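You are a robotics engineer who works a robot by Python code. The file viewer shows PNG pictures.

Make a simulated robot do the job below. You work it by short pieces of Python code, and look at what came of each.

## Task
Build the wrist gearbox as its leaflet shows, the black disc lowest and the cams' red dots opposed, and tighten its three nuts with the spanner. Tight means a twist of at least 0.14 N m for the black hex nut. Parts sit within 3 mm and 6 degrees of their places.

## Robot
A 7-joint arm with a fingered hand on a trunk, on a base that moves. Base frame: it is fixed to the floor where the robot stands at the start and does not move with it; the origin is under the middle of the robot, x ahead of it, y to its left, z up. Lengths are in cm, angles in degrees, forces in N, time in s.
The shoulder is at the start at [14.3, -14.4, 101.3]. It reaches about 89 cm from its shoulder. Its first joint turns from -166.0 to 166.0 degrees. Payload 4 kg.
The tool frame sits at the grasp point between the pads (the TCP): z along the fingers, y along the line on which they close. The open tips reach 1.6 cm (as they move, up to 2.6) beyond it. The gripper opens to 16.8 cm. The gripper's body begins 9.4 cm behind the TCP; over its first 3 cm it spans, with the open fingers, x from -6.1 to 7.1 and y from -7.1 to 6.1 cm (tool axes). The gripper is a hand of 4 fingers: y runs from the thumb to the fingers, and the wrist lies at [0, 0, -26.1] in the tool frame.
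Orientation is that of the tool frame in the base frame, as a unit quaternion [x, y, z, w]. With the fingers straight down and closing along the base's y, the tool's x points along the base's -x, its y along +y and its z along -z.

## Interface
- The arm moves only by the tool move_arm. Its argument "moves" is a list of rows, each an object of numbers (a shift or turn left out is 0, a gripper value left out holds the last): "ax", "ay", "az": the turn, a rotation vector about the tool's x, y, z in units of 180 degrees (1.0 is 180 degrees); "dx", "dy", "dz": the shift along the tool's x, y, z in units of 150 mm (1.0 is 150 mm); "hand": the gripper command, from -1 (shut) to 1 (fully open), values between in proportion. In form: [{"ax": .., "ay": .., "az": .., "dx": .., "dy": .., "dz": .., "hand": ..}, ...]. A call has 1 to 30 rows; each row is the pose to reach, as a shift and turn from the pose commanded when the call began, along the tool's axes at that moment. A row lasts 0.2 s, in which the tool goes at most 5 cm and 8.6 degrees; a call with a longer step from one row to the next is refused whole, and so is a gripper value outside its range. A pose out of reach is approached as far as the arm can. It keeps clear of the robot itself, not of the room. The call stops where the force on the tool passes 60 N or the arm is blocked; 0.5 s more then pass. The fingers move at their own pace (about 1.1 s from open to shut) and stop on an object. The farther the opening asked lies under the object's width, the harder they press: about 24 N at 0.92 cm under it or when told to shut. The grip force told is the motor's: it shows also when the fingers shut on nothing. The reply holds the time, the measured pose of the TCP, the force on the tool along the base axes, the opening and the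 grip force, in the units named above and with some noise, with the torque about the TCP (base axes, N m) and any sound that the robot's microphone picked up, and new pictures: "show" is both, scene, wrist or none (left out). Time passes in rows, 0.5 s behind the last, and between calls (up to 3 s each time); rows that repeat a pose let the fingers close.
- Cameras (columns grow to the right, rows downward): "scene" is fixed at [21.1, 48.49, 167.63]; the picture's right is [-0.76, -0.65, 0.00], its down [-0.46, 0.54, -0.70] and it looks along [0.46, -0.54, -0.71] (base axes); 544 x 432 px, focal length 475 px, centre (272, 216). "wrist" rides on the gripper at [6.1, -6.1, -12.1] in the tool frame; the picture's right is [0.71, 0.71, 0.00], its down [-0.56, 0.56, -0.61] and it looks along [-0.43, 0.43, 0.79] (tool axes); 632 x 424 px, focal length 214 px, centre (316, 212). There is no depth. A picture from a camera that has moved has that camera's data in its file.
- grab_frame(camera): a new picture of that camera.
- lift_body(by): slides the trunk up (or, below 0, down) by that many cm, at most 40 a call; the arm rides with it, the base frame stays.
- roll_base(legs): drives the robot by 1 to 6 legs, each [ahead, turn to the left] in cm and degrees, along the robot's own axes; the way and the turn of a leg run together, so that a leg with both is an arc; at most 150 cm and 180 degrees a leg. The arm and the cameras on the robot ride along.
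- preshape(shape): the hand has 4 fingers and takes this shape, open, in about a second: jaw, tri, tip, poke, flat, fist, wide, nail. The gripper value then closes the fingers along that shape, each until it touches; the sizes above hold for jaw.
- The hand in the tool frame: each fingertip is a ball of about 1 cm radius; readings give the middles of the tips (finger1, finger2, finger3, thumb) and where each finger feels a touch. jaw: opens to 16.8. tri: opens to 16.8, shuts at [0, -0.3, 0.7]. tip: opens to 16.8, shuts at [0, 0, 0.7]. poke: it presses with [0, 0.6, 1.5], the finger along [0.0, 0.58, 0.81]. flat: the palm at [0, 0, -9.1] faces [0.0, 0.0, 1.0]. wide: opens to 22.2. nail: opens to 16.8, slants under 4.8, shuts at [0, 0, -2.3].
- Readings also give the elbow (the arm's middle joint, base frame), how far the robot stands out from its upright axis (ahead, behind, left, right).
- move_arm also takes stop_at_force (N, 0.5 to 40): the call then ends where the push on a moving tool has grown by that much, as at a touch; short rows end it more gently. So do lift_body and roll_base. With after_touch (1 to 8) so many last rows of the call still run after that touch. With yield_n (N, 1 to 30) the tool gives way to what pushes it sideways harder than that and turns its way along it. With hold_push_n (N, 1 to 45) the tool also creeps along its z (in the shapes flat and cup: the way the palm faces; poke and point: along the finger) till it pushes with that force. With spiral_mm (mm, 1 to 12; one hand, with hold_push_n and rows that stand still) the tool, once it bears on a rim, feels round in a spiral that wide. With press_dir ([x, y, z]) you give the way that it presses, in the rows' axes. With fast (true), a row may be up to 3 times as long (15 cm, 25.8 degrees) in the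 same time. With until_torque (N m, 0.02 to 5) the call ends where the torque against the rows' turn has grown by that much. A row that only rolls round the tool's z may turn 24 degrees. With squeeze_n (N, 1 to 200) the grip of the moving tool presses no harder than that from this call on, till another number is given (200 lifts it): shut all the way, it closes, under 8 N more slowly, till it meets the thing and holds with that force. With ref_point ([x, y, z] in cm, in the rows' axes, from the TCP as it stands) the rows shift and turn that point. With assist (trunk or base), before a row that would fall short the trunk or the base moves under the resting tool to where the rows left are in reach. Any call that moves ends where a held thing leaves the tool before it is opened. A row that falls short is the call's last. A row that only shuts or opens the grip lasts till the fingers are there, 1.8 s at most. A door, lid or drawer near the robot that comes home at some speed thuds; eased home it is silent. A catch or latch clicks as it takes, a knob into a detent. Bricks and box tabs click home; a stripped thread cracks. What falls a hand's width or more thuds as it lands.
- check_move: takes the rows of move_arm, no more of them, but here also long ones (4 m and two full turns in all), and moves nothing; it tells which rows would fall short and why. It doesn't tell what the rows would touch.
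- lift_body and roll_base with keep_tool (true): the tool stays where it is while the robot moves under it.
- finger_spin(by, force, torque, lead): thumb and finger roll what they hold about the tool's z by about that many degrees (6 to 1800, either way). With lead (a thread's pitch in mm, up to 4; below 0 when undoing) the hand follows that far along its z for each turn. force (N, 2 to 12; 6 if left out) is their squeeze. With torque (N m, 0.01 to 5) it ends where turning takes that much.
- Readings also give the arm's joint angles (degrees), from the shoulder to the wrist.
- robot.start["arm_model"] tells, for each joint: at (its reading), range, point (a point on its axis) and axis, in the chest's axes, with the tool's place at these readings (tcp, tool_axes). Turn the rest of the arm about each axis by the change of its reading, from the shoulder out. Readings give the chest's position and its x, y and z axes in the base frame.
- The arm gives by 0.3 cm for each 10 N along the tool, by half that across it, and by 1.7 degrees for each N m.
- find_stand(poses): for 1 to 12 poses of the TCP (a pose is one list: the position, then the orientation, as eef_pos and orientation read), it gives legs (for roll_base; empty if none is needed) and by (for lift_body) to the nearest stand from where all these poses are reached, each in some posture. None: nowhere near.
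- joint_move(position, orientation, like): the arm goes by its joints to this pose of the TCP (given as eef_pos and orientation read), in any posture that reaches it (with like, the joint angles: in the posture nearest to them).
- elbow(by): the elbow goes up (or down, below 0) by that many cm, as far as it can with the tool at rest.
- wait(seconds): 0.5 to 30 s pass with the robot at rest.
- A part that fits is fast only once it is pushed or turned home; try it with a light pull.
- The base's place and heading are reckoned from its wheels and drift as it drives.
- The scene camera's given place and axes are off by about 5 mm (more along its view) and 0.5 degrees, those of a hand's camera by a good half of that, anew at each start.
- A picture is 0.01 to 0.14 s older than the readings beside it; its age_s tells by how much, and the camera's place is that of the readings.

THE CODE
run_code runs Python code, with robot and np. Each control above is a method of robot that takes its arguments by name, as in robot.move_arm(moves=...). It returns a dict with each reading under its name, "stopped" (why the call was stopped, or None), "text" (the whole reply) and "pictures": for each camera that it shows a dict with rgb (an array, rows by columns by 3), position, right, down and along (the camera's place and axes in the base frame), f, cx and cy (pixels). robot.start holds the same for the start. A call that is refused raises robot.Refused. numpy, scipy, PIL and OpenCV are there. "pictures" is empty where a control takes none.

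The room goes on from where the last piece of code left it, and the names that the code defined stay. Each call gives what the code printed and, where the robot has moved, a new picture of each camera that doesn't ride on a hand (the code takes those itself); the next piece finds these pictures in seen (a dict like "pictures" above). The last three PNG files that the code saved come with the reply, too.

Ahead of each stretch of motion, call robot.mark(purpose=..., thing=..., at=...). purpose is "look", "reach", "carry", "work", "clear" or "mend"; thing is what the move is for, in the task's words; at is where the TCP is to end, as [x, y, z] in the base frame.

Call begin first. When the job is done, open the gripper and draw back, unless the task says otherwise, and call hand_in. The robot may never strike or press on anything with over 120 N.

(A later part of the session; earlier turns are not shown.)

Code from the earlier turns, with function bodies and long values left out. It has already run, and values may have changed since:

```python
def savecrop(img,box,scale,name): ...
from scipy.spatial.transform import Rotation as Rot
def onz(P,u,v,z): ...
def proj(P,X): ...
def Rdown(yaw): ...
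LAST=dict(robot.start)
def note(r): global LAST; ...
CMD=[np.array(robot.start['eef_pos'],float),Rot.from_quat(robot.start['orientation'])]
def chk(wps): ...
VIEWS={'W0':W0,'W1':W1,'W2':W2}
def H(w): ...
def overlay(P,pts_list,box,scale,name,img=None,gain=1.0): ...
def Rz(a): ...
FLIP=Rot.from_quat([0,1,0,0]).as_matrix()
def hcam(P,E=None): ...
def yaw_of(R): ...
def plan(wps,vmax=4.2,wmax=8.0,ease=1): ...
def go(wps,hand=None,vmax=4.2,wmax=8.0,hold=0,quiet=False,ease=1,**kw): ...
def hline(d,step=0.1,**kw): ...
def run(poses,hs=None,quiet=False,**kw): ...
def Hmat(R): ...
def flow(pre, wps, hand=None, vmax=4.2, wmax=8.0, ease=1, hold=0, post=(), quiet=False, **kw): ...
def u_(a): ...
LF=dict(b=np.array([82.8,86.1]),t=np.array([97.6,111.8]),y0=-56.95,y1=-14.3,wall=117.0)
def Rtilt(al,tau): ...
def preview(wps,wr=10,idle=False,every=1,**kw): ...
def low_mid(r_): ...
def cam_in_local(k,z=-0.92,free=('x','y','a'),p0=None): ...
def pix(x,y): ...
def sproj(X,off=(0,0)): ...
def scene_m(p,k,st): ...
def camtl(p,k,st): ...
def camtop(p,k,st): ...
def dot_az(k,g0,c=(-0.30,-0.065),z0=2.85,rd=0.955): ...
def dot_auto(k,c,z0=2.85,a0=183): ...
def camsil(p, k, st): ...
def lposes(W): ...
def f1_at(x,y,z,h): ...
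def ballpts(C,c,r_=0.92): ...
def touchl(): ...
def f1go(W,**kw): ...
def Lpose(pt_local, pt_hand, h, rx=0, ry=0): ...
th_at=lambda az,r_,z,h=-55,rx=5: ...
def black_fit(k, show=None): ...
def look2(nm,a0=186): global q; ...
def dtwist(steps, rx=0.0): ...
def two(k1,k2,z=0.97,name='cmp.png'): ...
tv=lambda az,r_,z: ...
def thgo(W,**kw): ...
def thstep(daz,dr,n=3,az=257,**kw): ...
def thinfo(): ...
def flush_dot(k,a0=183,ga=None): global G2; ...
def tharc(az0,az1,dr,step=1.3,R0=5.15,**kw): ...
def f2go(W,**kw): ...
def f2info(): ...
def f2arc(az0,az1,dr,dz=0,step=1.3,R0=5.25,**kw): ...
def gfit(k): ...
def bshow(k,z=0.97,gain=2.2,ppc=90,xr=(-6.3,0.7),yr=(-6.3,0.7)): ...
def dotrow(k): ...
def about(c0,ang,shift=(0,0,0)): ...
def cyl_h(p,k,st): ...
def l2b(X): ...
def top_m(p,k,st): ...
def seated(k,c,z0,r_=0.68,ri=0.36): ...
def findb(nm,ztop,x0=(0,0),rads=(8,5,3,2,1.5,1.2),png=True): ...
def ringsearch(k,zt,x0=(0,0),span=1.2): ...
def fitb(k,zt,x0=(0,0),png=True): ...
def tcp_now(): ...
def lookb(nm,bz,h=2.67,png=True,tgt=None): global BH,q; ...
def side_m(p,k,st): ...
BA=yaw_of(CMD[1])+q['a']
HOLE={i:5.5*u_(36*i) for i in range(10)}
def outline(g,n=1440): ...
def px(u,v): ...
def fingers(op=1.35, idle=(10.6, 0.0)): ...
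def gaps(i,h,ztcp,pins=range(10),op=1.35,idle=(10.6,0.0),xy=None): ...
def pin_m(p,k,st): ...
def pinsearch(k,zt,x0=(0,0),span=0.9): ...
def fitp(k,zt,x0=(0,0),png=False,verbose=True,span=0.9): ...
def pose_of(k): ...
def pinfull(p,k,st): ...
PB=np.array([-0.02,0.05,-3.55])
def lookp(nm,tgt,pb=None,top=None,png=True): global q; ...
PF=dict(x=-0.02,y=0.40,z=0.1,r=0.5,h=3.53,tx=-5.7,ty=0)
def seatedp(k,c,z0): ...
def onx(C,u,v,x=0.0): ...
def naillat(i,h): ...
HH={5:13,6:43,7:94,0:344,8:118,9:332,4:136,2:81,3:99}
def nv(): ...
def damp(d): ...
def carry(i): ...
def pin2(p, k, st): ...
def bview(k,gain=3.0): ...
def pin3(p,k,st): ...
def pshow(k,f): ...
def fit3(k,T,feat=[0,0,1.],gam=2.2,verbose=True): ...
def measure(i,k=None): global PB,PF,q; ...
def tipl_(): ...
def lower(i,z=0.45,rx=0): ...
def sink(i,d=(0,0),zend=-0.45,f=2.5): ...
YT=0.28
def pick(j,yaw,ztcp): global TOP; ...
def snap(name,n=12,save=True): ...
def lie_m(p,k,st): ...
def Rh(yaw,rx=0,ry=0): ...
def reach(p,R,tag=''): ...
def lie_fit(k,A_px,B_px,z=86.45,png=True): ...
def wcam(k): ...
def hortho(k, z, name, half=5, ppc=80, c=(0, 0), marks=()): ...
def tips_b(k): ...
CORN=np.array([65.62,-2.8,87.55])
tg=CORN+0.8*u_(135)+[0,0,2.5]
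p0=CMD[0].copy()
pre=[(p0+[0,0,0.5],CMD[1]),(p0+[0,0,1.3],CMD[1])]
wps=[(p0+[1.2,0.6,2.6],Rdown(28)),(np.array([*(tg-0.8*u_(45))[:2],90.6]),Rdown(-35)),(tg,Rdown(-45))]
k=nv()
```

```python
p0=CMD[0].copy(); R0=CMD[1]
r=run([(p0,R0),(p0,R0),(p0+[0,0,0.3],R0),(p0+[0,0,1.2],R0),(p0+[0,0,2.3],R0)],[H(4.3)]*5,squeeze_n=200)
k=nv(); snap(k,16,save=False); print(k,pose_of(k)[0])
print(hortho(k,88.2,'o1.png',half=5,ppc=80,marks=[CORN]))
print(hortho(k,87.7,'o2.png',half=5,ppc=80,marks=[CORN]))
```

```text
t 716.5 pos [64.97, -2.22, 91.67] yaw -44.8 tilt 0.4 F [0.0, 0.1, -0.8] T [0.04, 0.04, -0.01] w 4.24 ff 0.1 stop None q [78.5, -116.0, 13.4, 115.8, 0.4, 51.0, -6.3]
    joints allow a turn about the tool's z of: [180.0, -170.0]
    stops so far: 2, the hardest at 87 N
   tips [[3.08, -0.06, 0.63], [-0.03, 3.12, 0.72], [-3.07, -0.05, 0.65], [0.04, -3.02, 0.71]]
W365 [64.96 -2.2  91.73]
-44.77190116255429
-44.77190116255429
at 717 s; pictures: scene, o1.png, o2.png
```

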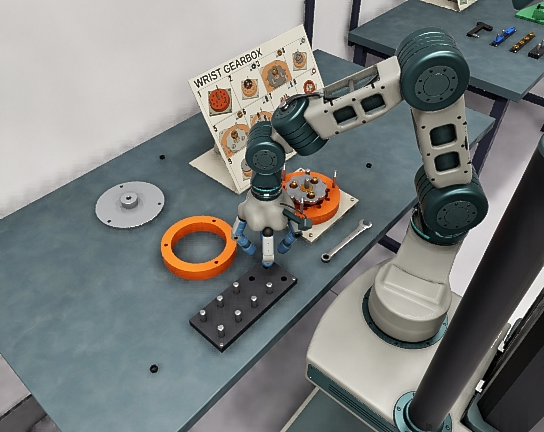

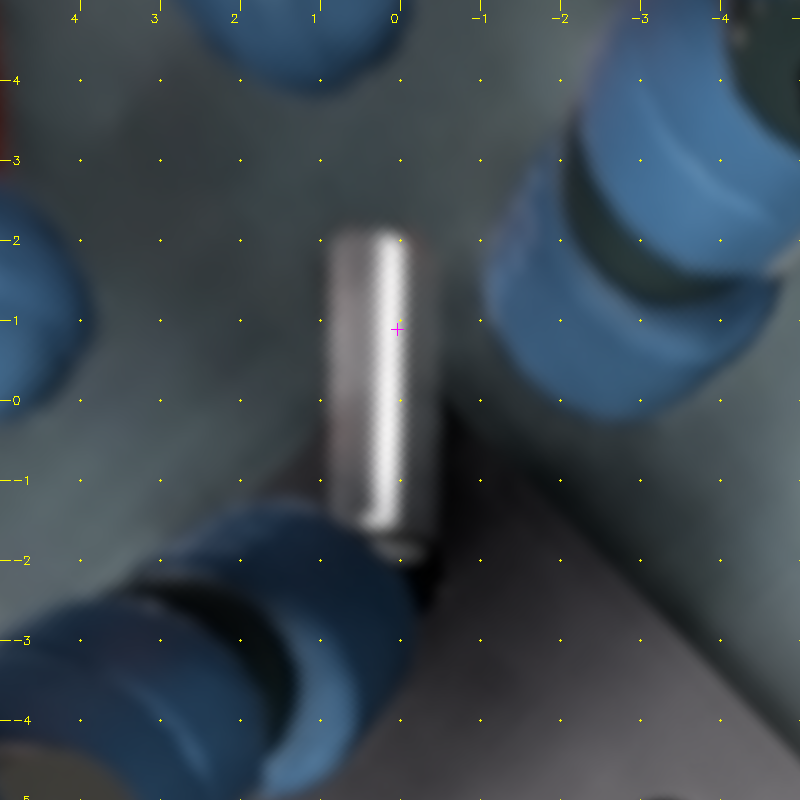

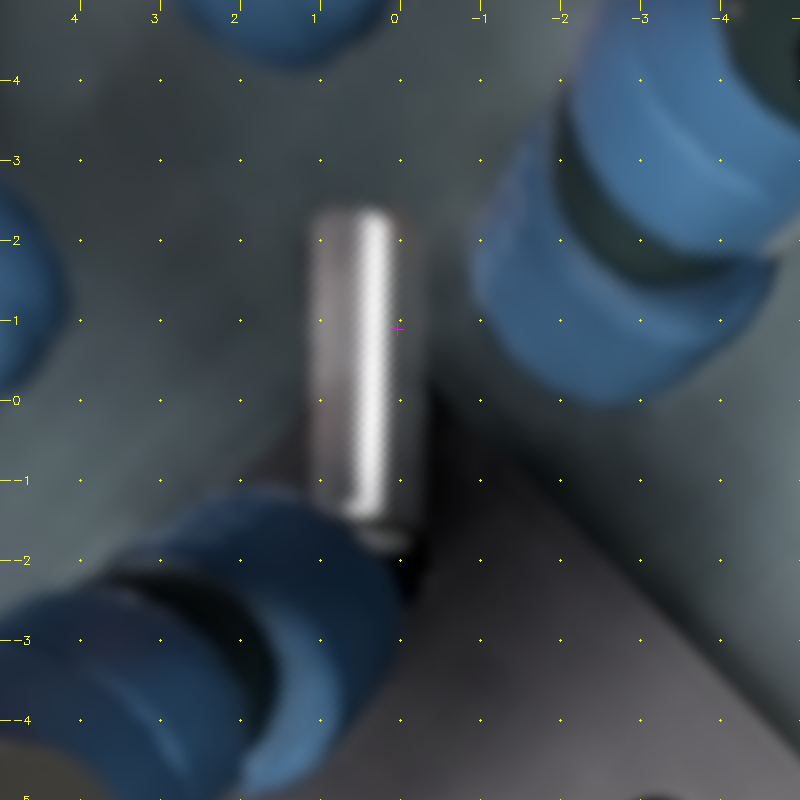

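```python
ST=np.array([65.81,-2.76,88.28]); TP=54; RP=Rtilt(135,TP)
def lowp(x,R,r_=1.9): return (np.asarray(x,float)-R.apply(low_mid(r_)),R)
hov=lowp(ST+1.2*u_(-45)+[0,0,2.0],RP)
print(hov[0],CMD[0])
wps=[(hov[0]*[1,1,0]+[0,0,92.3],CMD[1]*Rot.from_rotvec((CMD[1].inv()*RP).as_rotvec()*0.7)),hov]
r=chk(plan(wps)); preview(wps)
```

```text
[66.49 -3.44 91.77] [64.98 -2.15 91.82]
every row is in reach
fingertips at the last pose, as now bent (base frame): [[66.7, -0.7, 93.0], [68.5, -2.5, 89.5], [65.4, -5.6, 89.5], [63.7, -3.8, 93.0]]
[65.1 -2.3 91.9] [  79. -113.   15.  114.   -4.   53.   -4.] e 0.00 clr 15.2 knuckle wall 46.2 low 93.7
[65.3 -2.5 91.9] [  79. -107.   18.  110.  -13.   57.    3.] e 0.00 clr 14.5 knuckle wall 44.1 low 93.1
[65.6 -2.7 92. ] [  78. -100.   22.  106.  -24.   60.   10.] e 0.00 clr 14.0 knuckle wall 41.5 low 92.4
[65.8 -2.9 92.1] [ 78. -95.  27. 101. -35.  62.  19.] e 0.00 clr 13.6 knuckle wall 39.1 low 91.8
[66.1 -3.1 92.2] [ 78. -89.  32.  96. -48.  64.  30.] e 0.00 clr 13.4 knuckle wall 37.0 low 91.2
[66.3 -3.3 92.2] [ 78. -85.  39.  90. -61.  65.  42.] e 0.00 clr 13.0 j6 wall 35.1 low 90.6
[66.5 -3.4 92.2] [ 78. -81.  46.  84. -74.  64.  55.] e 0.00 clr 10.8 j6 wall 33.7 low 90.0
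[66.5 -3.4 92.1] [ 78. -77.  52.  79. -84.  62.  66.] e 0.00 clr 8.7 j5 wall 32.3 low 89.3
[66.5 -3.4 91.9] [ 72. -68.  52.  85. -84.  59.  65.] e 0.01 clr 7.2 j6 wall 32.0 low 88.6
[66.5 -3.4 91.8] [ 69. -63.  52.  88. -84.  58.  65.] e 0.00 clr 6.5 j6 wall 31.8 low 88.3
at 717 s; pictures: scene
```

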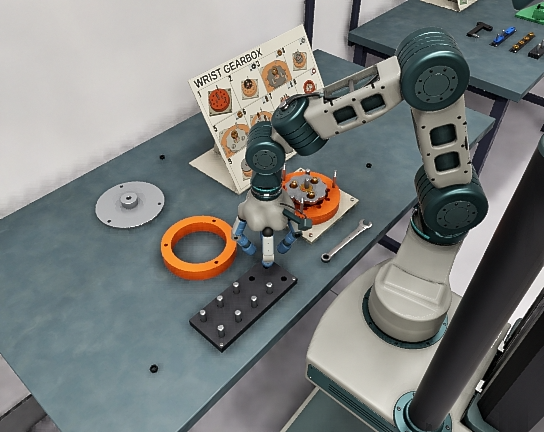

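```python
S=seen['scene']
LF.update(b=np.array([84.8,86.1]),t=np.array([99.4,111.8]),y0=-56.2,y1=-13.4,wall=119.3)
robot.mark(purpose='mend',thing='fallen ring pin',at=list(map(float,lowp(ST,RP)[0])))
r=go(wps,hand=H(3.3),vmax=2.0,wmax=7.0); print(LAST['fingertips'])
def wcam2(k):
    P=VIEWS[k]; R=Rot.from_quat([P['cmd'][1].as_quat(),P['rd']['orientation']]).mean(); p=(np.array(P['rd']['eef_pos'])+P['position']-R.apply([6.13,-6.06,-12.0]))/2
    Hm=R.as_matrix()@FLIP; C=hcam(P); return dict(C,position=p+Hm@C['position'],right=Hm@C['right'],down=Hm@C['down'],along=Hm@C['along']),p,R
k=nv(); snap(k,16,save=False); Cw,p,R=wcam2(k); print(k,p)
def pinlines(c,a,L=3.6,r=0.55):
    a=np.array(a,float)/np.linalg.norm(a); n=np.cross(a,[0,0,1.]) if abs(a[2])<0.9 else np.cross(a,[1.,0,0]); n/=np.linalg.norm(n); m=np.cross(a,n); th=np.linspace(0,2*np.pi,28)
    return [c+s*L/2*a+r*(np.cos(th)[:,None]*n+np.sin(th)[:,None]*m) for s in (-1,1)]
PC=np.array([65.1,-2.06,88.28]); CORN=np.array([65.67,-2.55,87.7])
def rackl(): return [np.linspace(CORN,CORN+[-4,0,0],20),np.linspace(CORN,CORN+[0,4,0],20)]
overlay(Cw,[proj(Cw,x) for x in pinlines(PC,u_(135))+rackl()],(256,110,376,260),6,'crop.png',gain=1.4)
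```

```text
t 719.1 pos [66.43, -3.48, 91.75] yaw -75.4 tilt 54.2 F [0.4, 0.8, -0.3] T [0.01, 0.03, 0.0] w 3.34 ff 0.0 stop None q [58.0, -49.3, 45.1, 101.8, -74.5, 58.5, 51.5]
    joints allow a turn about the tool's z of: [150.0, -230.0]
    stops so far: 2, the hardest at 87 N
[[2.66, -0.04, 0.75], [-0.02, 2.54, 0.55], [-2.64, -0.05, 0.7], [-0.03, -2.53, 0.73]]
W366 [66.45 -3.51 91.68]
at 719 s; pictures: scene, crop.png
```

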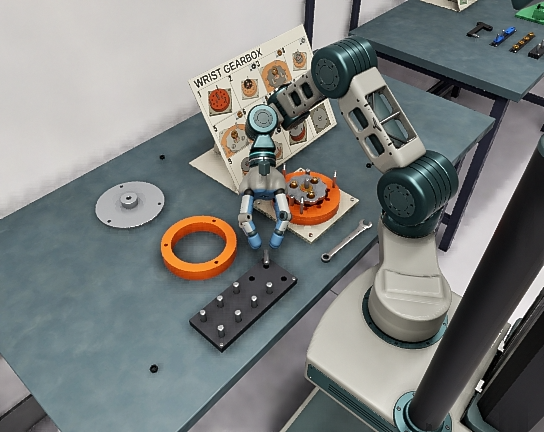

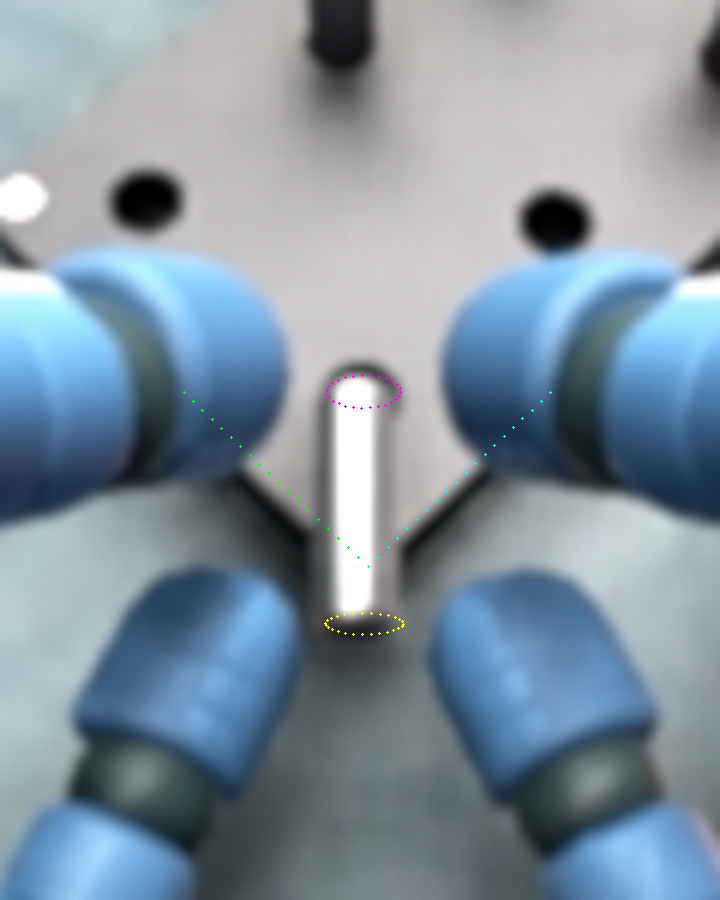

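```python
ST=ST+0.08*u_(225)
r=go([lowp(ST+0.25*u_(-45)+[0,0,0.9],RP),lowp(ST+[0,0,0.03],RP)],hand=None,vmax=0.6,stop_at_force=2.5); print(LAST['fingertips'],LAST.get('touch'))
k=nv(); snap(k,16,save=False); Cw,p,R=wcam2(k); print(k,p)
tb=np.array([p+R.apply(t) for t in LAST['fingertips']]); print(tb.round(2), 'mid',(p+R.apply(low_mid(1.95))).round(2),'ST',ST.round(2))
PC=PC+0.08*u_(225)
overlay(Cw,[proj(Cw,x) for x in pinlines(PC,u_(135),r=0.6)+rackl()+[np.linspace(*(p+R.apply([[0,1.95,.68],[-1.95,0,.68]])),20)]],(256,110,376,260),6,'crop.png',gain=1.2)
Ss=robot.grab_frame(camera='scene'); Ss=Ss['pictures']['scene'] if 'pictures' in Ss else Ss
savecrop(Ss['rgb'],(235,225,305,295),10,'sc.png')
```

```text
t 720.6 pos [65.56, -2.66, 89.68] yaw -75.4 tilt 54.2 F [0.5, 0.6, 0.0] T [0.01, -0.03, -0.03] w 3.34 ff 0.1 stop None q [60.1, -53.5, 46.8, 103.4, -69.4, 55.8, 46.7]
    joints allow a turn about the tool's z of: [160.0, -230.0]
    stops so far: 2, the hardest at 87 N
[[2.66, -0.04, 0.75], [-0.02, 2.54, 0.55], [-2.64, -0.05, 0.7], [-0.03, -2.53, 0.73]] None
W367 [65.57 -2.64 89.67]
[[65.66 -0.11 90.78]
 [67.27 -1.81 87.89]
 [64.58 -4.34 87.77]
 [63.14 -2.76 90.67]] mid [65.75 -2.82 88.16] ST [65.75 -2.82 88.28]
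at 721 s; pictures: scene, crop.png, sc.png
```

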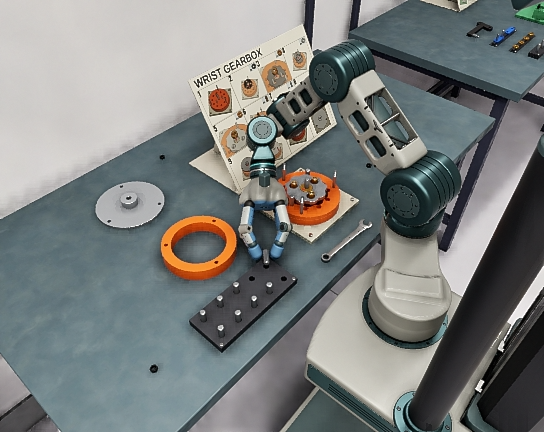

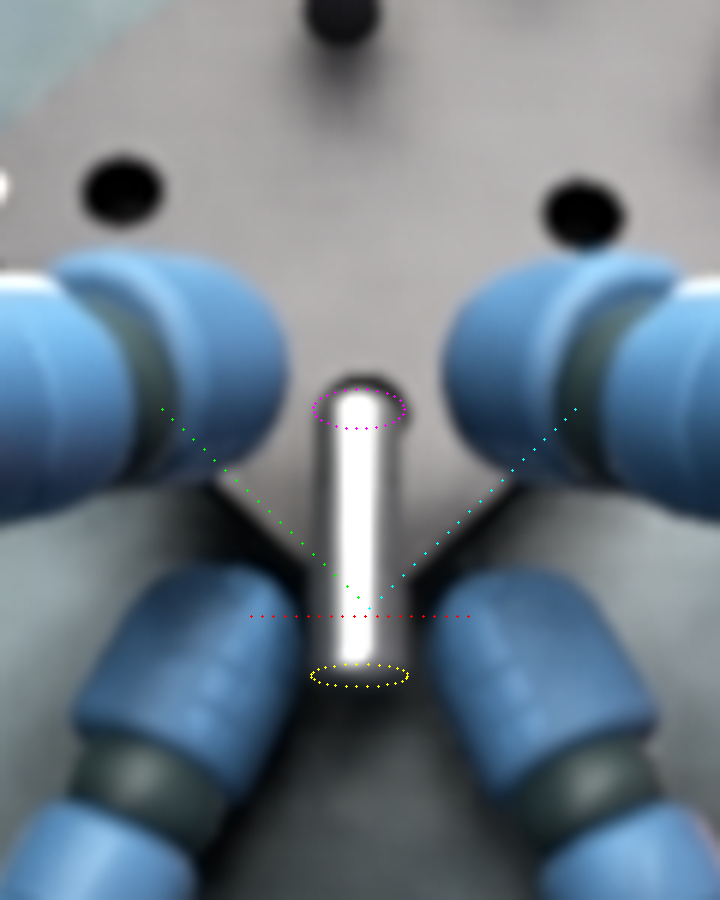

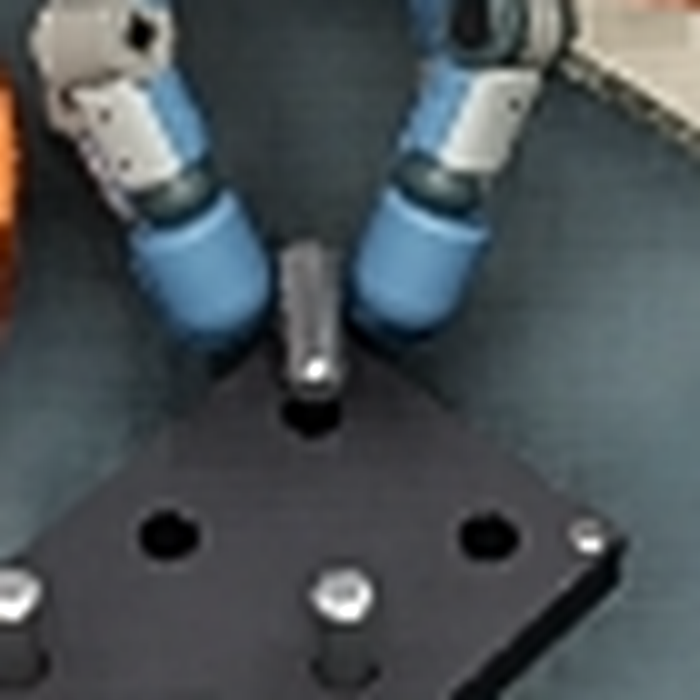

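```python
p0=CMD[0]+0.06*u_(225)+[0,0,0.05]; R0=CMD[1]
r=run([(p0,R0)]*2,[H(2.6),H(2.6)],quiet=True)
r=run([(p0,R0)]*2,[-1,-1],squeeze_n=5)
k=nv(); snap(k,16,save=False); Cw,p,R=wcam2(k); print(k,p)
tb=np.array([p+R.apply(t) for t in LAST['fingertips']]); print(tb.round(2)); print([None if t is None else (p+R.apply(t)).round(2) for t in LAST.get('touch') or []])
overlay(Cw,[proj(Cw,x) for x in pinlines(PC,u_(135),r=0.6)+rackl()+[np.linspace(tb[1],tb[2],20)]],(256,110,376,260),6,'crop.png',gain=1.2)
```

```text
t 727.6 pos [65.49, -2.58, 89.8] yaw -75.5 tilt 54.3 F [-0.4, -0.9, 0.7] T [-0.04, -0.04, 0.03] w 2.87 ff 4.8 stop None q [60.1, -53.4, 46.6, 103.4, -69.5, 55.8, 46.8]
    mean force: [-0.01, 0.04, -0.14]
    touch: [-, [-0.51, 1.36, 0.43], [-1.28, 0.53, 0.39], -]
    joints allow a turn about the tool's z of: [160.0, -230.0]
    stops so far: 2, the hardest at 87 N
   tips [[1.61, -0.04, 0.43], [0.02, 2.02, 0.54], [-1.91, -0.02, 0.54], [0.08, -1.97, 0.5]]
W368 [65.52 -2.6  89.76]
[[65.58 -1.09 90.45]
 [66.82 -1.86 88.3 ]
 [64.8  -3.81 88.36]
 [63.69 -2.65 90.64]]
[None, array([66.25, -2.48, 88.43]), array([65.45, -3.28, 88.49]), None]
at 730 s; pictures: scene, crop.png
```

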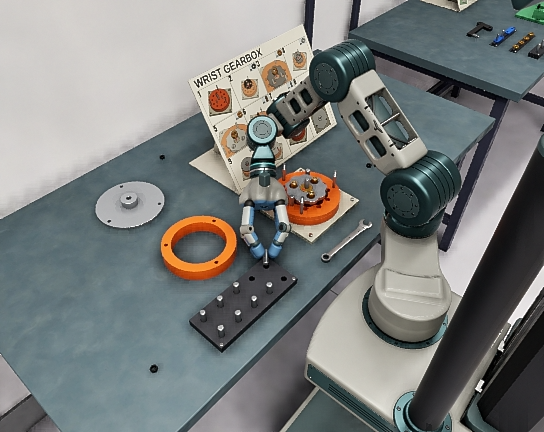

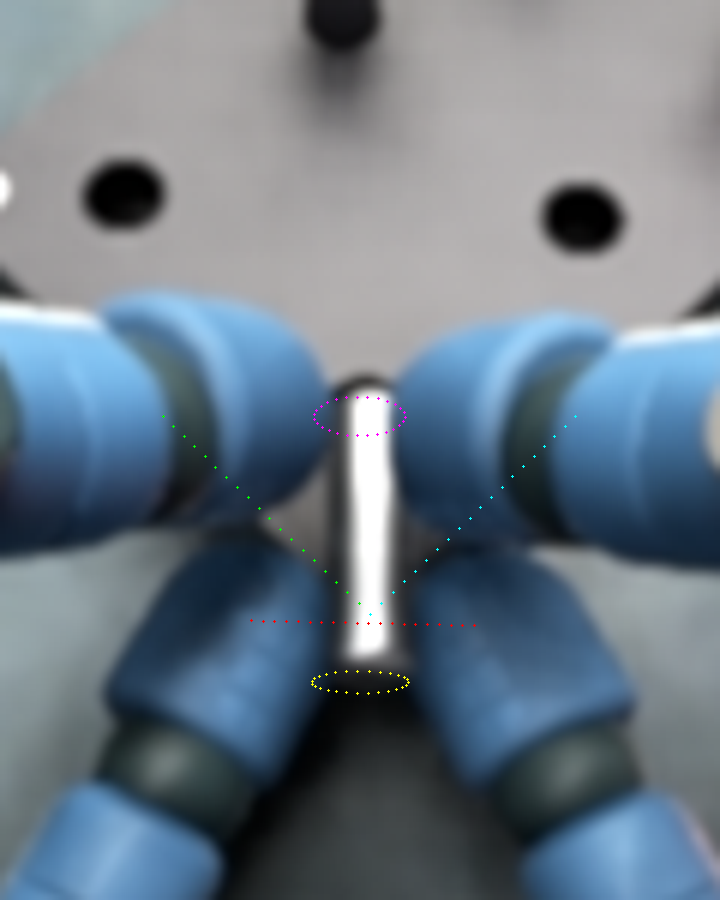

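```python
SM=np.array([-0.955,1.0,0.52])   # grip station in the tool frame
def stp(x,t,al=135): R=Rtilt(al,t); return (np.asarray(x,float)-R.apply(SM),R)
s0=CMD[0]+CMD[1].apply(SM); print(s0)
SPOT=np.array([66.3,-7.8,85.95])
pre=[(CMD[0]+[0,0,0.4],CMD[1]),(CMD[0]+[0,0,1.1],CMD[1])]
wps=[stp(s0+[0,0,2.3],46),stp(s0+[0.1,-1.2,3.3],20),stp(SPOT+[0,0.8,5.2],-12),stp(SPOT+[0,0,4.1],-26)]
c0=CMD[0].copy(); CMD[0]=pre[-1][0]; P_=pre+plan(wps,2.0,6.0); CMD[0]=c0
r=chk(P_); preview(wps,wr=2,vmax=2,wmax=6)
```

```text
[65.84 -2.94 88.42]
every row is in reach
fingertips at the last pose, as now bent (base frame): [[65.4, -5.5, 88.9], [67.3, -6.9, 90.0], [65.3, -8.8, 89.9], [63.5, -7.1, 88.7]]
[65.5 -2.6 90.6] [ 60. -55.  42. 106. -67.  56.  46.] e 0.00 clr 9.4 j6 wall 34.4 low 88.7
[65.4 -2.6 91.8] [ 60. -57.  34. 111. -61.  56.  45.] e 0.00 clr 12.1 j6 wall 35.8 low 90.3
[65.3 -2.8 92.2] [ 60. -60.  27. 115. -54.  55.  43.] e 0.00 clr 14.4 lobe wall 37.2 low 91.3
[65.3 -2.9 92.4] [ 60. -63.  21. 118. -47.  54.  41.] e 0.00 clr 15.4 lobe wall 38.7 low 91.9
[65.2 -3.1 92.5] [ 60. -67.  16. 121. -40.  54.  40.] e 0.00 clr 16.5 lobe wall 40.3 low 92.5
[65.2 -3.3 92.6] [ 60. -72.  11. 124. -33.  53.  39.] e 0.00 clr 17.0 knuckle wall 42.1 low 93.1
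[65.1 -3.6 92.6] [ 60. -77.   7. 126. -25.  52.  38.] e 0.00 clr 17.2 knuckle wall 43.8 low 93.5
[65.2 -4.1 92.3] [ 60. -83.   4. 129. -17.  50.  37.] e 0.00 clr 17.3 knuckle wall 45.6 low 93.8
[65.2 -4.6 92.1] [ 60. -89.   2. 131.  -8.  49.  37.] e 0.00 clr 17.4 knuckle wall 47.0 low 93.9
[65.2 -5.  91.9] [ 60. -96.   0. 132.   0.  47.  37.] e 0.00 clr 17.5 knuckle wall 47.6 low 94.0
[65.2 -5.5 91.6] [  60. -103.   -0.  134.    9.   46.   38.] e 0.00 clr 17.7 knuckle wall 47.8 low 93.4
[65.2 -5.9 91.3] [  60. -110.    1.  135.   16.   45.   40.] e 0.00 clr 17.8 knuckle wall 48.1 low 92.7
[65.2 -6.3 90.8] [  60. -117.    3.  136.   23.   43.   43.] e 0.00 clr 18.0 knuckle wall 48.4 low 91.8
[65.2 -6.6 90.2] [  60. -123.    7.  136.   30.   41.   46.] e 0.00 clr 18.1 knuckle wall 48.7 low 90.7
[65.2 -6.8 89.9] [  60. -126.    9.  136.   32.   41.   48.] e 0.00 clr 18.1 knuckle wall 48.9 low 90.2
at 732 s; pictures: scene
```

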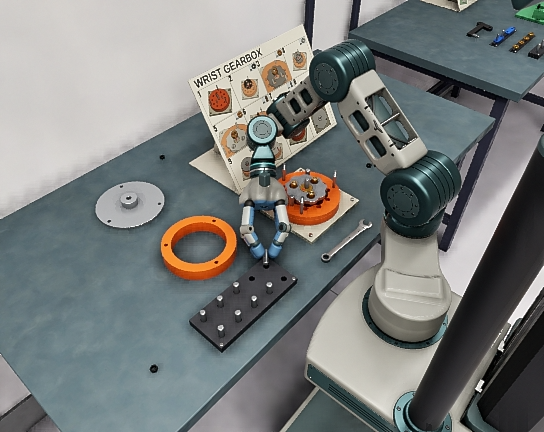

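```python
robot.mark(purpose='mend',thing='fallen ring pin',at=list(map(float,stp(SPOT+[0,0,3.0],-26)[0])))
r=flow(pre,wps,hand=-1,vmax=2.0,wmax=6.0); print(LAST['fingertips'],LAST.get('touch'))
k=nv(); snap(k,16,save=False); Cw,p,R=wcam2(k); print(k,p)
d_t=RP.inv().apply(u_(135)*np.cos(np.radians(4))-[0,0,np.sin(np.radians(4))]); sm=np.array([-0.9,0.945,0.41])
a=R.apply(d_t); c=p+R.apply(sm)+a*(1.8-0.62); print(a,c)
overlay(Cw,[proj(Cw,x) for x in pinlines(c,a,r=0.6)],(276,130,356,240),8,'crop.png',gain=1.2)
Ss=robot.grab_frame(camera='scene'); Ss=Ss['pictures']['scene'] if 'pictures' in Ss else Ss
savecrop(Ss['rgb'],(240,200,330,290),8,'sc.png')
```

```text
t 735.9 pos [65.13, -6.84, 89.74] yaw -87.1 tilt 25.7 F [0.0, 0.2, 0.1] T [0.01, 0.01, 0.04] w 2.83 ff 5.0 stop None q [61.2, -126.6, 9.2, 135.5, 32.1, 40.8, 47.1]
    touch: [-, [-0.47, 1.44, 0.41], [-1.39, 0.44, 0.36], -]
    joints allow a turn about the tool's z of: [130.0, -220.0]
    stops so far: 2, the hardest at 87 N
[[1.61, -0.04, 0.43], [0.02, 2.02, 0.54], [-1.91, -0.02, 0.54], [0.08, -1.97, 0.5]] [None, [-0.47, 1.44, 0.41], [-1.39, 0.44, 0.36], None]
W369 [65.19 -6.72 89.78]
[-0.08  0.08 -0.99] [66.08 -7.57 88.81]
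at 739 s; pictures: scene, crop.png, sc.png
```

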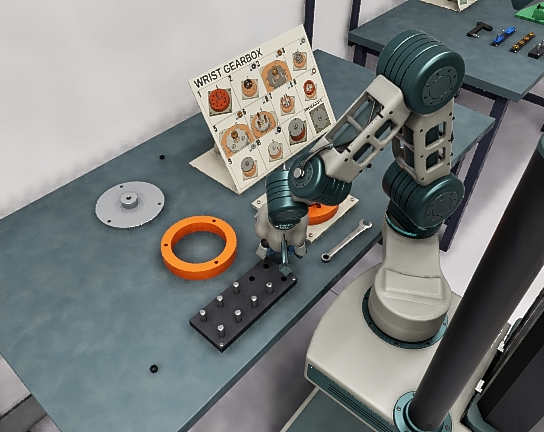

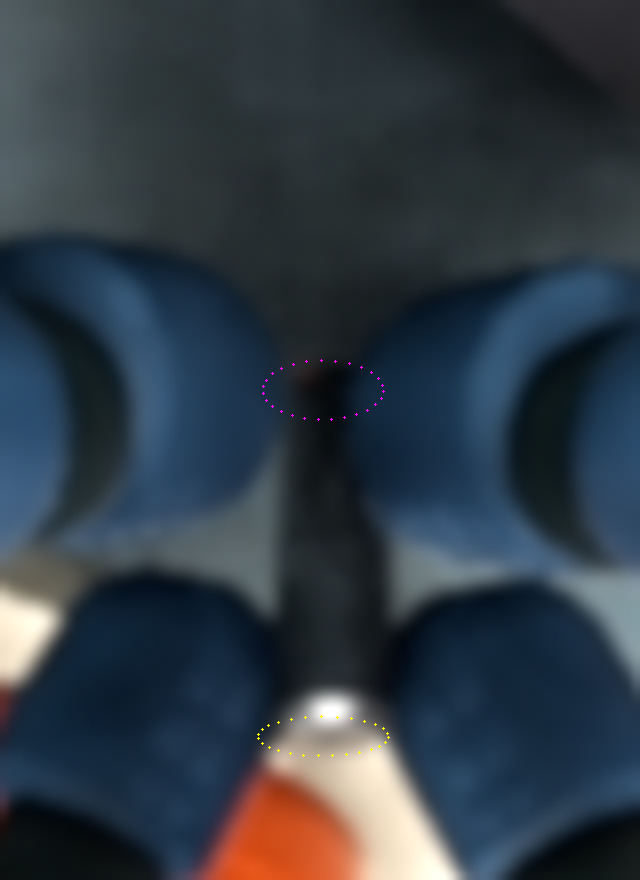

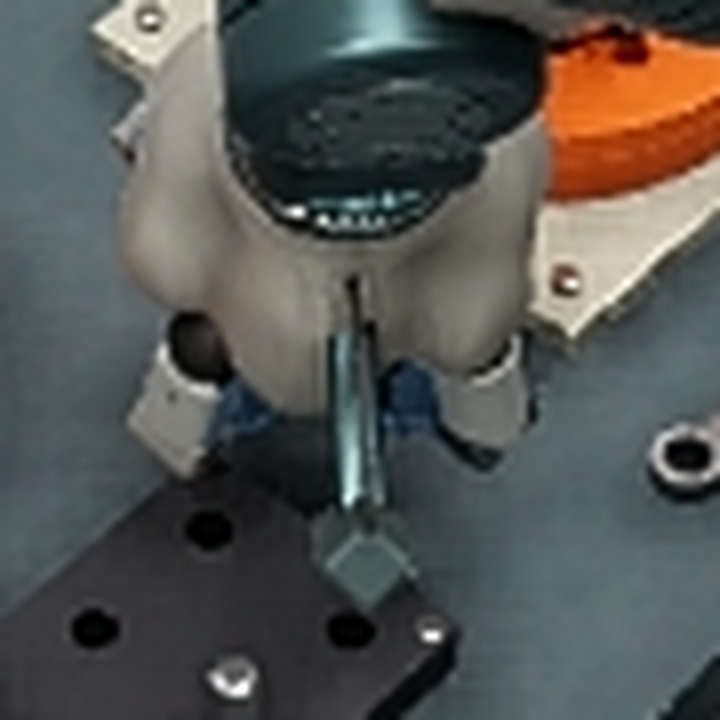

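```python
s1=CMD[0]+CMD[1].apply(SM)
P_=[stp(s1+[0,0,-dz],t) for dz,t in zip(np.arange(1,14)*0.11,np.minimum(26+np.arange(1,14)*0.7,29.5)*-1)]
r=run(P_,[-1]*len(P_),stop_at_force=1.6)
k=nv(); snap(k,16,save=False); Cw,p,R=wcam2(k); print(k,p)
a=R.apply(d_t); c=p+R.apply(sm)+a*(1.8-0.62); print(a,c,'bottom',c+1.8*a); print(np.array([p+R.apply(t) for t in LAST['fingertips']]).round(2))
overlay(Cw,[proj(Cw,x) for x in pinlines(c,a,r=0.6)],(276,130,356,240),8,'crop.png',gain=2.0)
```

```text
t 743.2 pos [65.21, -6.91, 88.79] yaw -86.3 tilt 29.3 F [0.5, 0.6, -0.7] T [-0.02, 0.03, -0.01] w 2.83 ff 5.3 stop stopped in row 10: the force on the tool changed by as much as was asked; the commanded pose now lies on the row's line, as far along as the tool got q [59.7, -128.9, 12.8, 136.3, 34.5, 39.1, 50.9]
    touch: [-, [-0.53, 1.4, 0.46], [-1.25, 0.45, 0.42], -]
    joints allow a turn about the tool's z of: [120.0, -230.0]
    stops so far: 2, the hardest at 87 N
    stopped in row 10: the force on the tool changed by as much as was asked; the commanded pose now lies on the row's line, as far along as the tool got
   tips [[1.61, -0.04, 0.43], [0.02, 2.02, 0.54], [-1.91, -0.02, 0.54], [0.08, -1.97, 0.5]]
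W370 [65.15 -6.84 88.77]
[-0.03  0.04 -1.  ] [66.08 -7.73 87.87] bottom [66.03 -7.66 86.07]
[[65.37 -5.48 87.83]
 [67.23 -6.89 88.99]
 [65.19 -8.82 88.95]
 [63.49 -7.06 87.62]]
at 745 s; pictures: scene, crop.png
```

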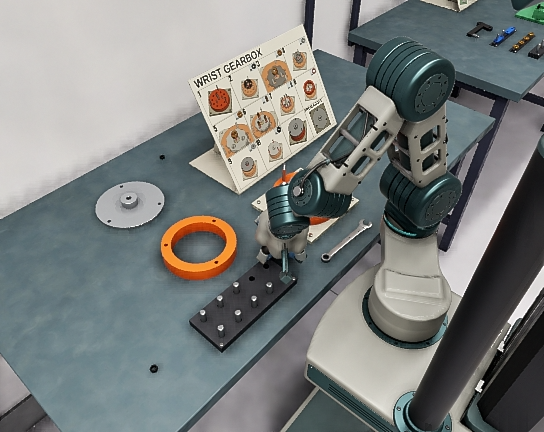

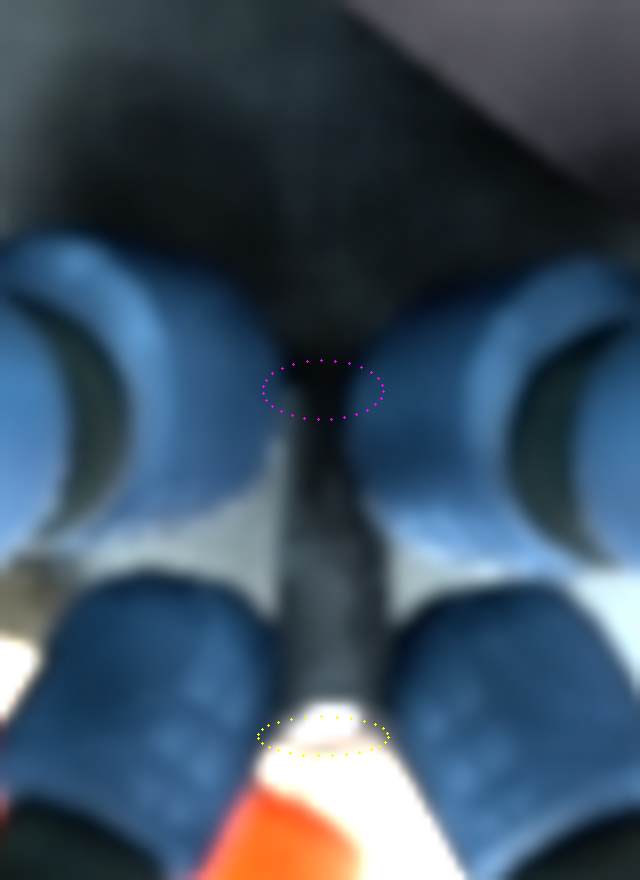

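```python
p0=CMD[0].copy(); R0=CMD[1]
r=run([(p0,R0),(p0,R0),(p0+[0,0,0.5],R0),(p0+[0,0,1.6],R0),(p0+[0,0,3.2],R0)],[H(3.3)]*5,squeeze_n=200)
k=nv(); snap(k,16,save=False); Cw,p,R=wcam2(k); print(k,p)
overlay(Cw,[proj(Cw,x) for x in pinlines(np.array([66.05,-7.7,87.75]),[0,0,1.],r=0.6)],(256,90,376,240),6,'crop.png',gain=1.6)
```

```text
t 749.0 pos [65.02, -6.84, 92.09] yaw -86.2 tilt 29.1 F [-0.5, 0.1, 0.7] T [0.0, 0.02, -0.04] w 3.24 ff 0.2 stop None q [58.7, -129.3, 6.7, 135.5, 37.9, 45.3, 46.7]
    joints allow a turn about the tool's z of: [130.0, -220.0]
    stops so far: 2, the hardest at 87 N
   tips [[2.57, 0.08, 0.74], [-0.03, 2.62, 0.64], [-2.64, -0.05, 0.75], [-0.02, -2.54, 0.69]]
W371 [65.07 -6.82 92.05]
at 749 s; pictures: scene, crop.png
```

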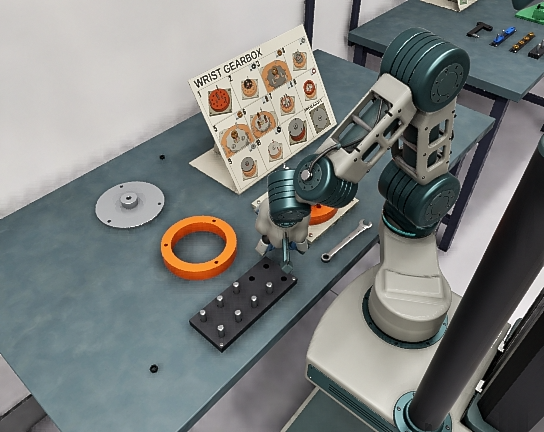

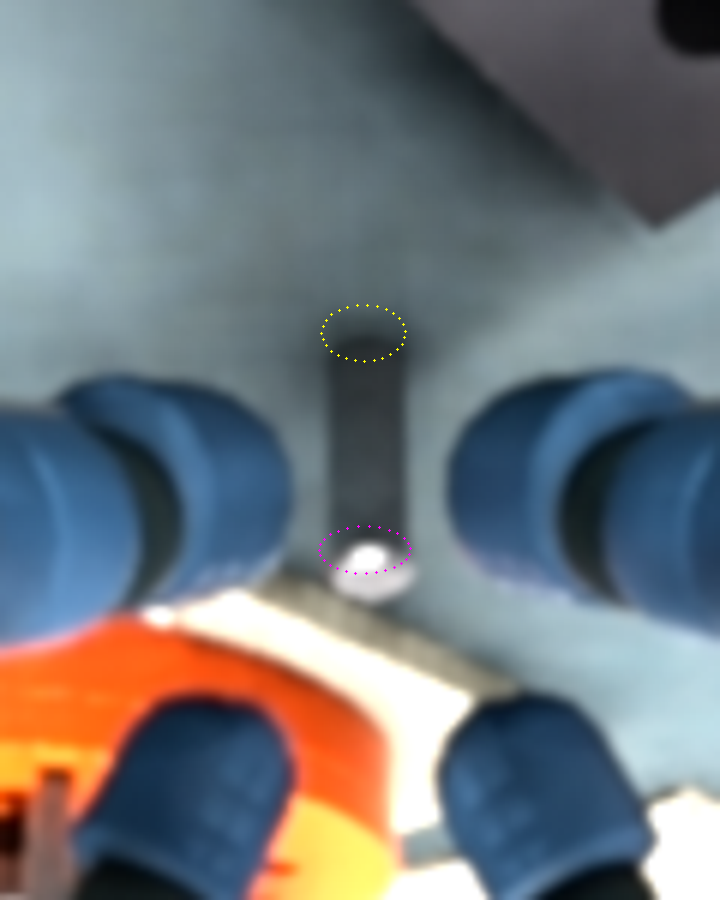

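```python
X=onz(Cw,256+372/6,90+572/6,89.47); print(X)
robot.mark(purpose='reach',thing='pin',at=[float(X[0]),float(X[1]),89.6])
R1=Rdown(-20)
r=go([(np.array([X[0],X[1],93.3]),R1)],hand=None,vmax=2,wmax=8,quiet=True); assert not r['stopped']
r=note(robot.preshape(shape='tip'))
tg=np.array([X[0],X[1],91.9])-Rz(-20)@[0,YT,0]
r=go([(tg,R1)],hand=H(2.4),vmax=0.4,squeeze_n=200); print(YT,LAST['fingertips'])
k=nv(); snap(k,10,save=False); b=fitp(k,89.42-tcp_now()[2],(0,0.2),png=True)
```

```text
[66.7  -8.15 89.47]
t 753.9 pos [66.53, -8.19, 92.02] yaw -19.9 tilt 0.1 F [-0.6, -0.6, -0.2] T [0.01, -0.02, -0.01] w 7.48 ff 0.1 stop None q [62.1, -90.0, -0.2, 132.3, -0.2, 47.7, -40.2]
    joints allow a turn about the tool's z of: [210.0, -130.0]
    stops so far: 2, the hardest at 87 N
0.28 [[12.43, 0.04, -1.29], [-0.06, 4.84, 0.65], [-12.43, 0.01, -1.19], [-0.02, -4.7, 0.73]]
x=-0.361(0.007) y=0.432(0.009) r=0.513(0.006) | n [35] rms 0.24
at 754 s; pictures: scene, fit.png
```

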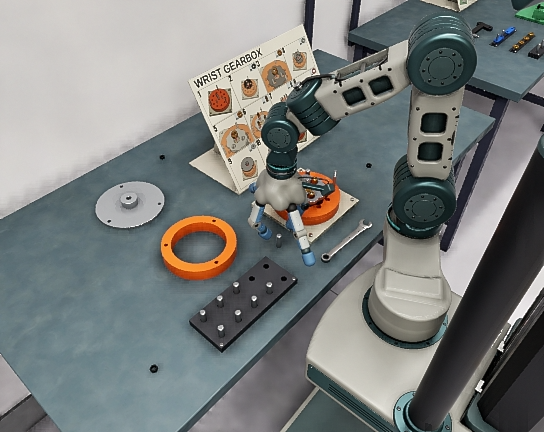

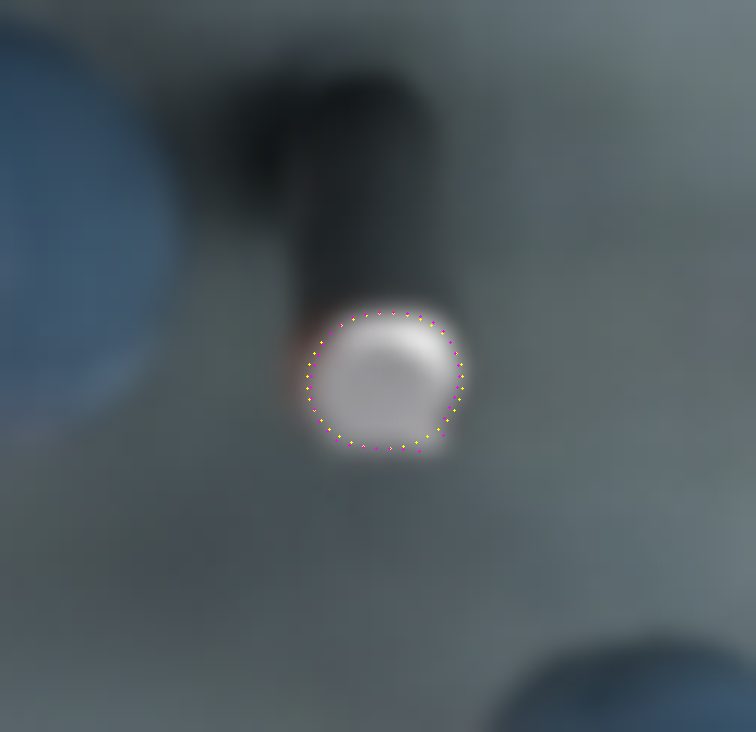

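```python
C1,_,_=wcam2('W371'); C2,p2,R2=wcam2(k)
def ray(C,u,v): d=C['along']+C['right']*(u-C['cx'])/C['f']+C['down']*(v-C['cy'])/C['f']; return C['position'],d/np.linalg.norm(d)
def tri(rs):
    A=sum(np.eye(3)-np.outer(d,d) for o,d in rs); b_=sum((np.eye(3)-np.outer(d,d))@o for o,d in rs); x=np.linalg.solve(A,b_); return x,[float(np.linalg.norm(np.cross(x-o,d)).round(2)) for o,d in rs]
uv=proj(hcam(VIEWS[k]),np.array([b['x'],b['y'],b['z']]))
print(tri([ray(C1,256+372/6-0.5,90+570/6-0.5),ray(C2,*uv)]))
```

```text
(array([66.24, -7.83, 89.66]), [0.01, 0.01])
at 754 s; pictures: none, as the robot has not moved
```

```python
def grip(zp,dz=0.12,k=None,sq=4):
    global TOP
    ztcp=zp+dz
    if k is None: k=nv(); snap(k,10,save=False)
    b=fitp(k,zp-tcp_now()[2],(0,0.2)); assert 0.45<b['r']<0.62
    pg=CMD[0]+Hmat(CMD[1])@np.array([*damp([b['x']-0.02,b['y']-YT]),0]); pg[2]=ztcp+0.08
    r=go([((pg+CMD[0])/2*[0,0,1]+pg*[1,1,0],CMD[1]),(pg,CMD[1])],hand=None,vmax=1.4,quiet=True); assert not r['stopped']
    for n in range(3):
        k=nv(); snap(k,10,save=False); zt=zp-tcp_now()[2]; b=fitp(k,zt,(0,0.2)); assert 0.45<b['r']<0.62
        e=np.array([b['x']-0.02,b['y']-YT]); ez=tcp_now()[2]-ztcp
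        if (abs(e[0])<0.1 and abs(e[1])<0.17 and ez<0.12) or n==2: break
        hline((*damp(e),-damp(ez) if ez>0.08 else 0),step=0.3,quiet=True)
    r=run([(CMD[0].copy(),CMD[1])]*2,[-1,-1],squeeze_n=sq,quiet=True); z1=tcp_now()[2]
    k=nv(); snap(k,10,save=False); zt=zp-(z1+tcp_now()[2])/2; t_=fitp(k,zt,(0,0.2),span=0.5)
    TOP=dict(x=t_['x'],y=t_['y'],z=zt,x0=b['x'],y0=(b['y']+t_['y'])/2); print('w',LAST['grip_width'],'ff',LAST['finger_force'],LAST.get('touch'),LAST['fingertips'],'top',{a:round(float(v),2) for a,v in TOP.items()})
    assert 0.5<LAST['grip_width']<1.15 and LAST['finger_force']>1.5
    return k
k=grip(89.6,k=k)
savecrop(VIEWS[k]['rgb'],(286,150,356,230),10,'crop.png')
```

```text
x=-0.431(0.007) y=0.355(0.009) r=0.508(0.006) | n [36] rms 0.25
x=-0.134(0.008) y=0.379(0.007) r=0.523(0.006) | n [36] rms 0.28
x=-0.047(0.008) y=0.299(0.008) r=0.539(0.005) | n [32] rms 0.26
x=-0.042(0.007) y=0.053(0.008) r=0.517(0.005) | n [36] rms 0.23
w 0.77 ff 3.3 [None, [0.12, 0.66, 0.71], None, [0.08, -0.61, 0.56]] [[11.09, -0.01, -0.29], [0.06, 1.32, 0.62], [-11.27, 0.0, -0.42], [0.02, -1.34, 0.75]] top {'x': -0.04, 'y': 0.05, 'z': -0.06, 'x0': -0.05, 'y0': 0.18}
at 758 s; pictures: scene, crop.png
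```

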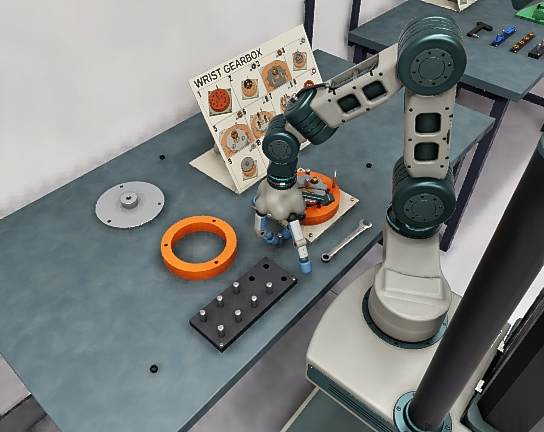

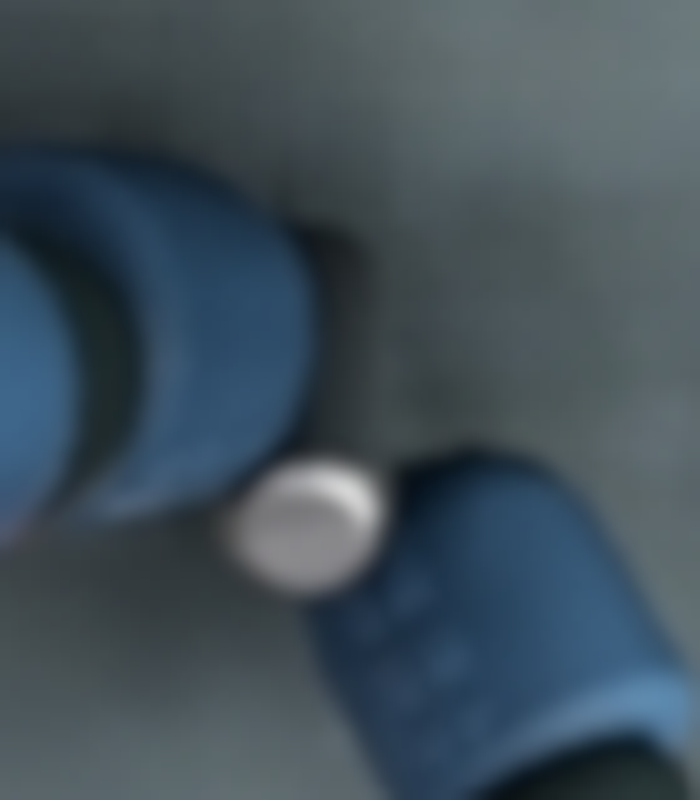

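```python
def carry(i,ztr=100.2):
    ph=l2b(HOLE[i]+[0,0,2.5+3.68-TOP['z']+0.15]); yaw=(HH[i]+BA+180)%360-180; R1=Rdown(yaw); ph=ph-Rz(yaw)@[0,TOP['y']*0.7+0.05,0]
    robot.mark(purpose='carry',thing='pin',at=list(map(float,ph-[0,0,2.5])))
    p0=CMD[0].copy(); R0=CMD[1]; y0=yaw_of(R0); dy=yaw-y0; d=ph-p0; d[2]=0; L=np.linalg.norm(d); d/=L; s=min(L-4,max(2.5,(-10-p0[1])/d[1]))
    pre=[(p0+[0,0,0.6],R0),(p0+[0,0,1.6],R0),(p0+[0,0,3.4],R0)]
    CMD[0]=pre[-1][0]
    P1=plan([(p0+min(1.5,0.3*s)*d+[0,0,7.0],Rdown(y0+0.1*dy)),(np.array([*(p0+s*d)[:2],ztr+0.2]),Rdown(y0+dy*max(0.6,s/L))),(np.array([*(ph-1.2*d)[:2],ztr]),R1)],3.6,8.0)
    CMD[0]=p0
    post=[(np.array([*(ph-0.3*d)[:2],ztr-0.15]),R1),(np.array([*ph[:2],ztr-0.7]),R1),(np.array([*ph[:2],ztr-1.8]),R1),(ph+[0,0,1.0],R1),(ph+[0,0,0.3],R1),(ph,R1)]
    r=flow(pre+P1+post,[],hand=-1,quiet=True); assert not r['stopped']; print('w',LAST['grip_width'],'ff',LAST['finger_force'],LAST.get('touch'),LAST['joint angles'])
i=6; carry(i); measure(i)
```

```text
w 0.77 ff 4.1 [None, [0.12, 0.58, 0.79], None, [-0.08, -0.57, 0.62]] [69.4, -77.6, -6.2, 129.3, 0.3, 57.0, -32.5]
blue -0.11 0.19 n22 red 0.03 0.06 n22
tilt 0.5 -0.9 PB [-0.04  0.13 -3.74] tip from hole [-0.01  0.05  2.5 ]
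at 761 s; pictures: scene, hover.png
```

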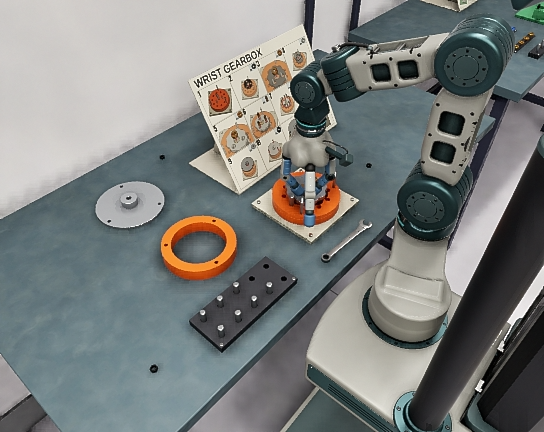

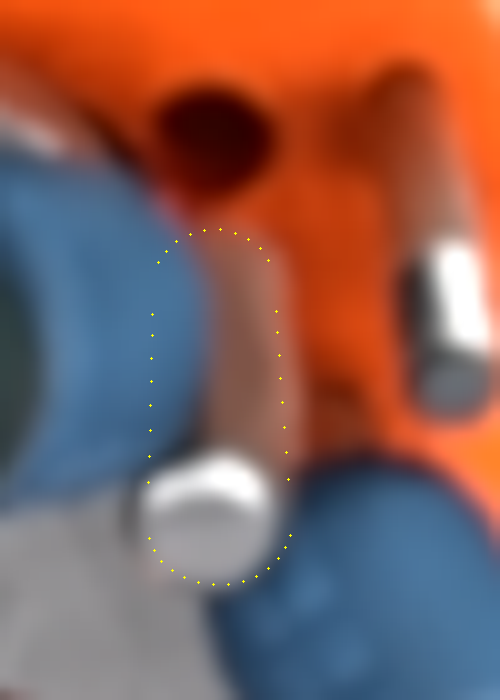

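```python
PB[:2]=[-0.09,0.18]; PF.update(bx=-0.09,by=0.18,tx=np.degrees(-(PF['y']-0.18)/3.56),ty=np.degrees((PF['x']+0.09)/3.56))
b=lower(i,0.5); print(LAST['ft_force'],LAST.get('touch'))
```

```text
tcp local [-4.28 -3.19  4.32] h 42.8 tilt -0.2 -0.2 tip local [-4.49 -3.12  0.58] off [-0.04  0.12]
[-0.7, -0.5, -0.3] [None, [0.16, 0.59, 0.67], None, [-0.04, -0.55, 0.71]]
at 762 s; pictures: scene, crop.png
```

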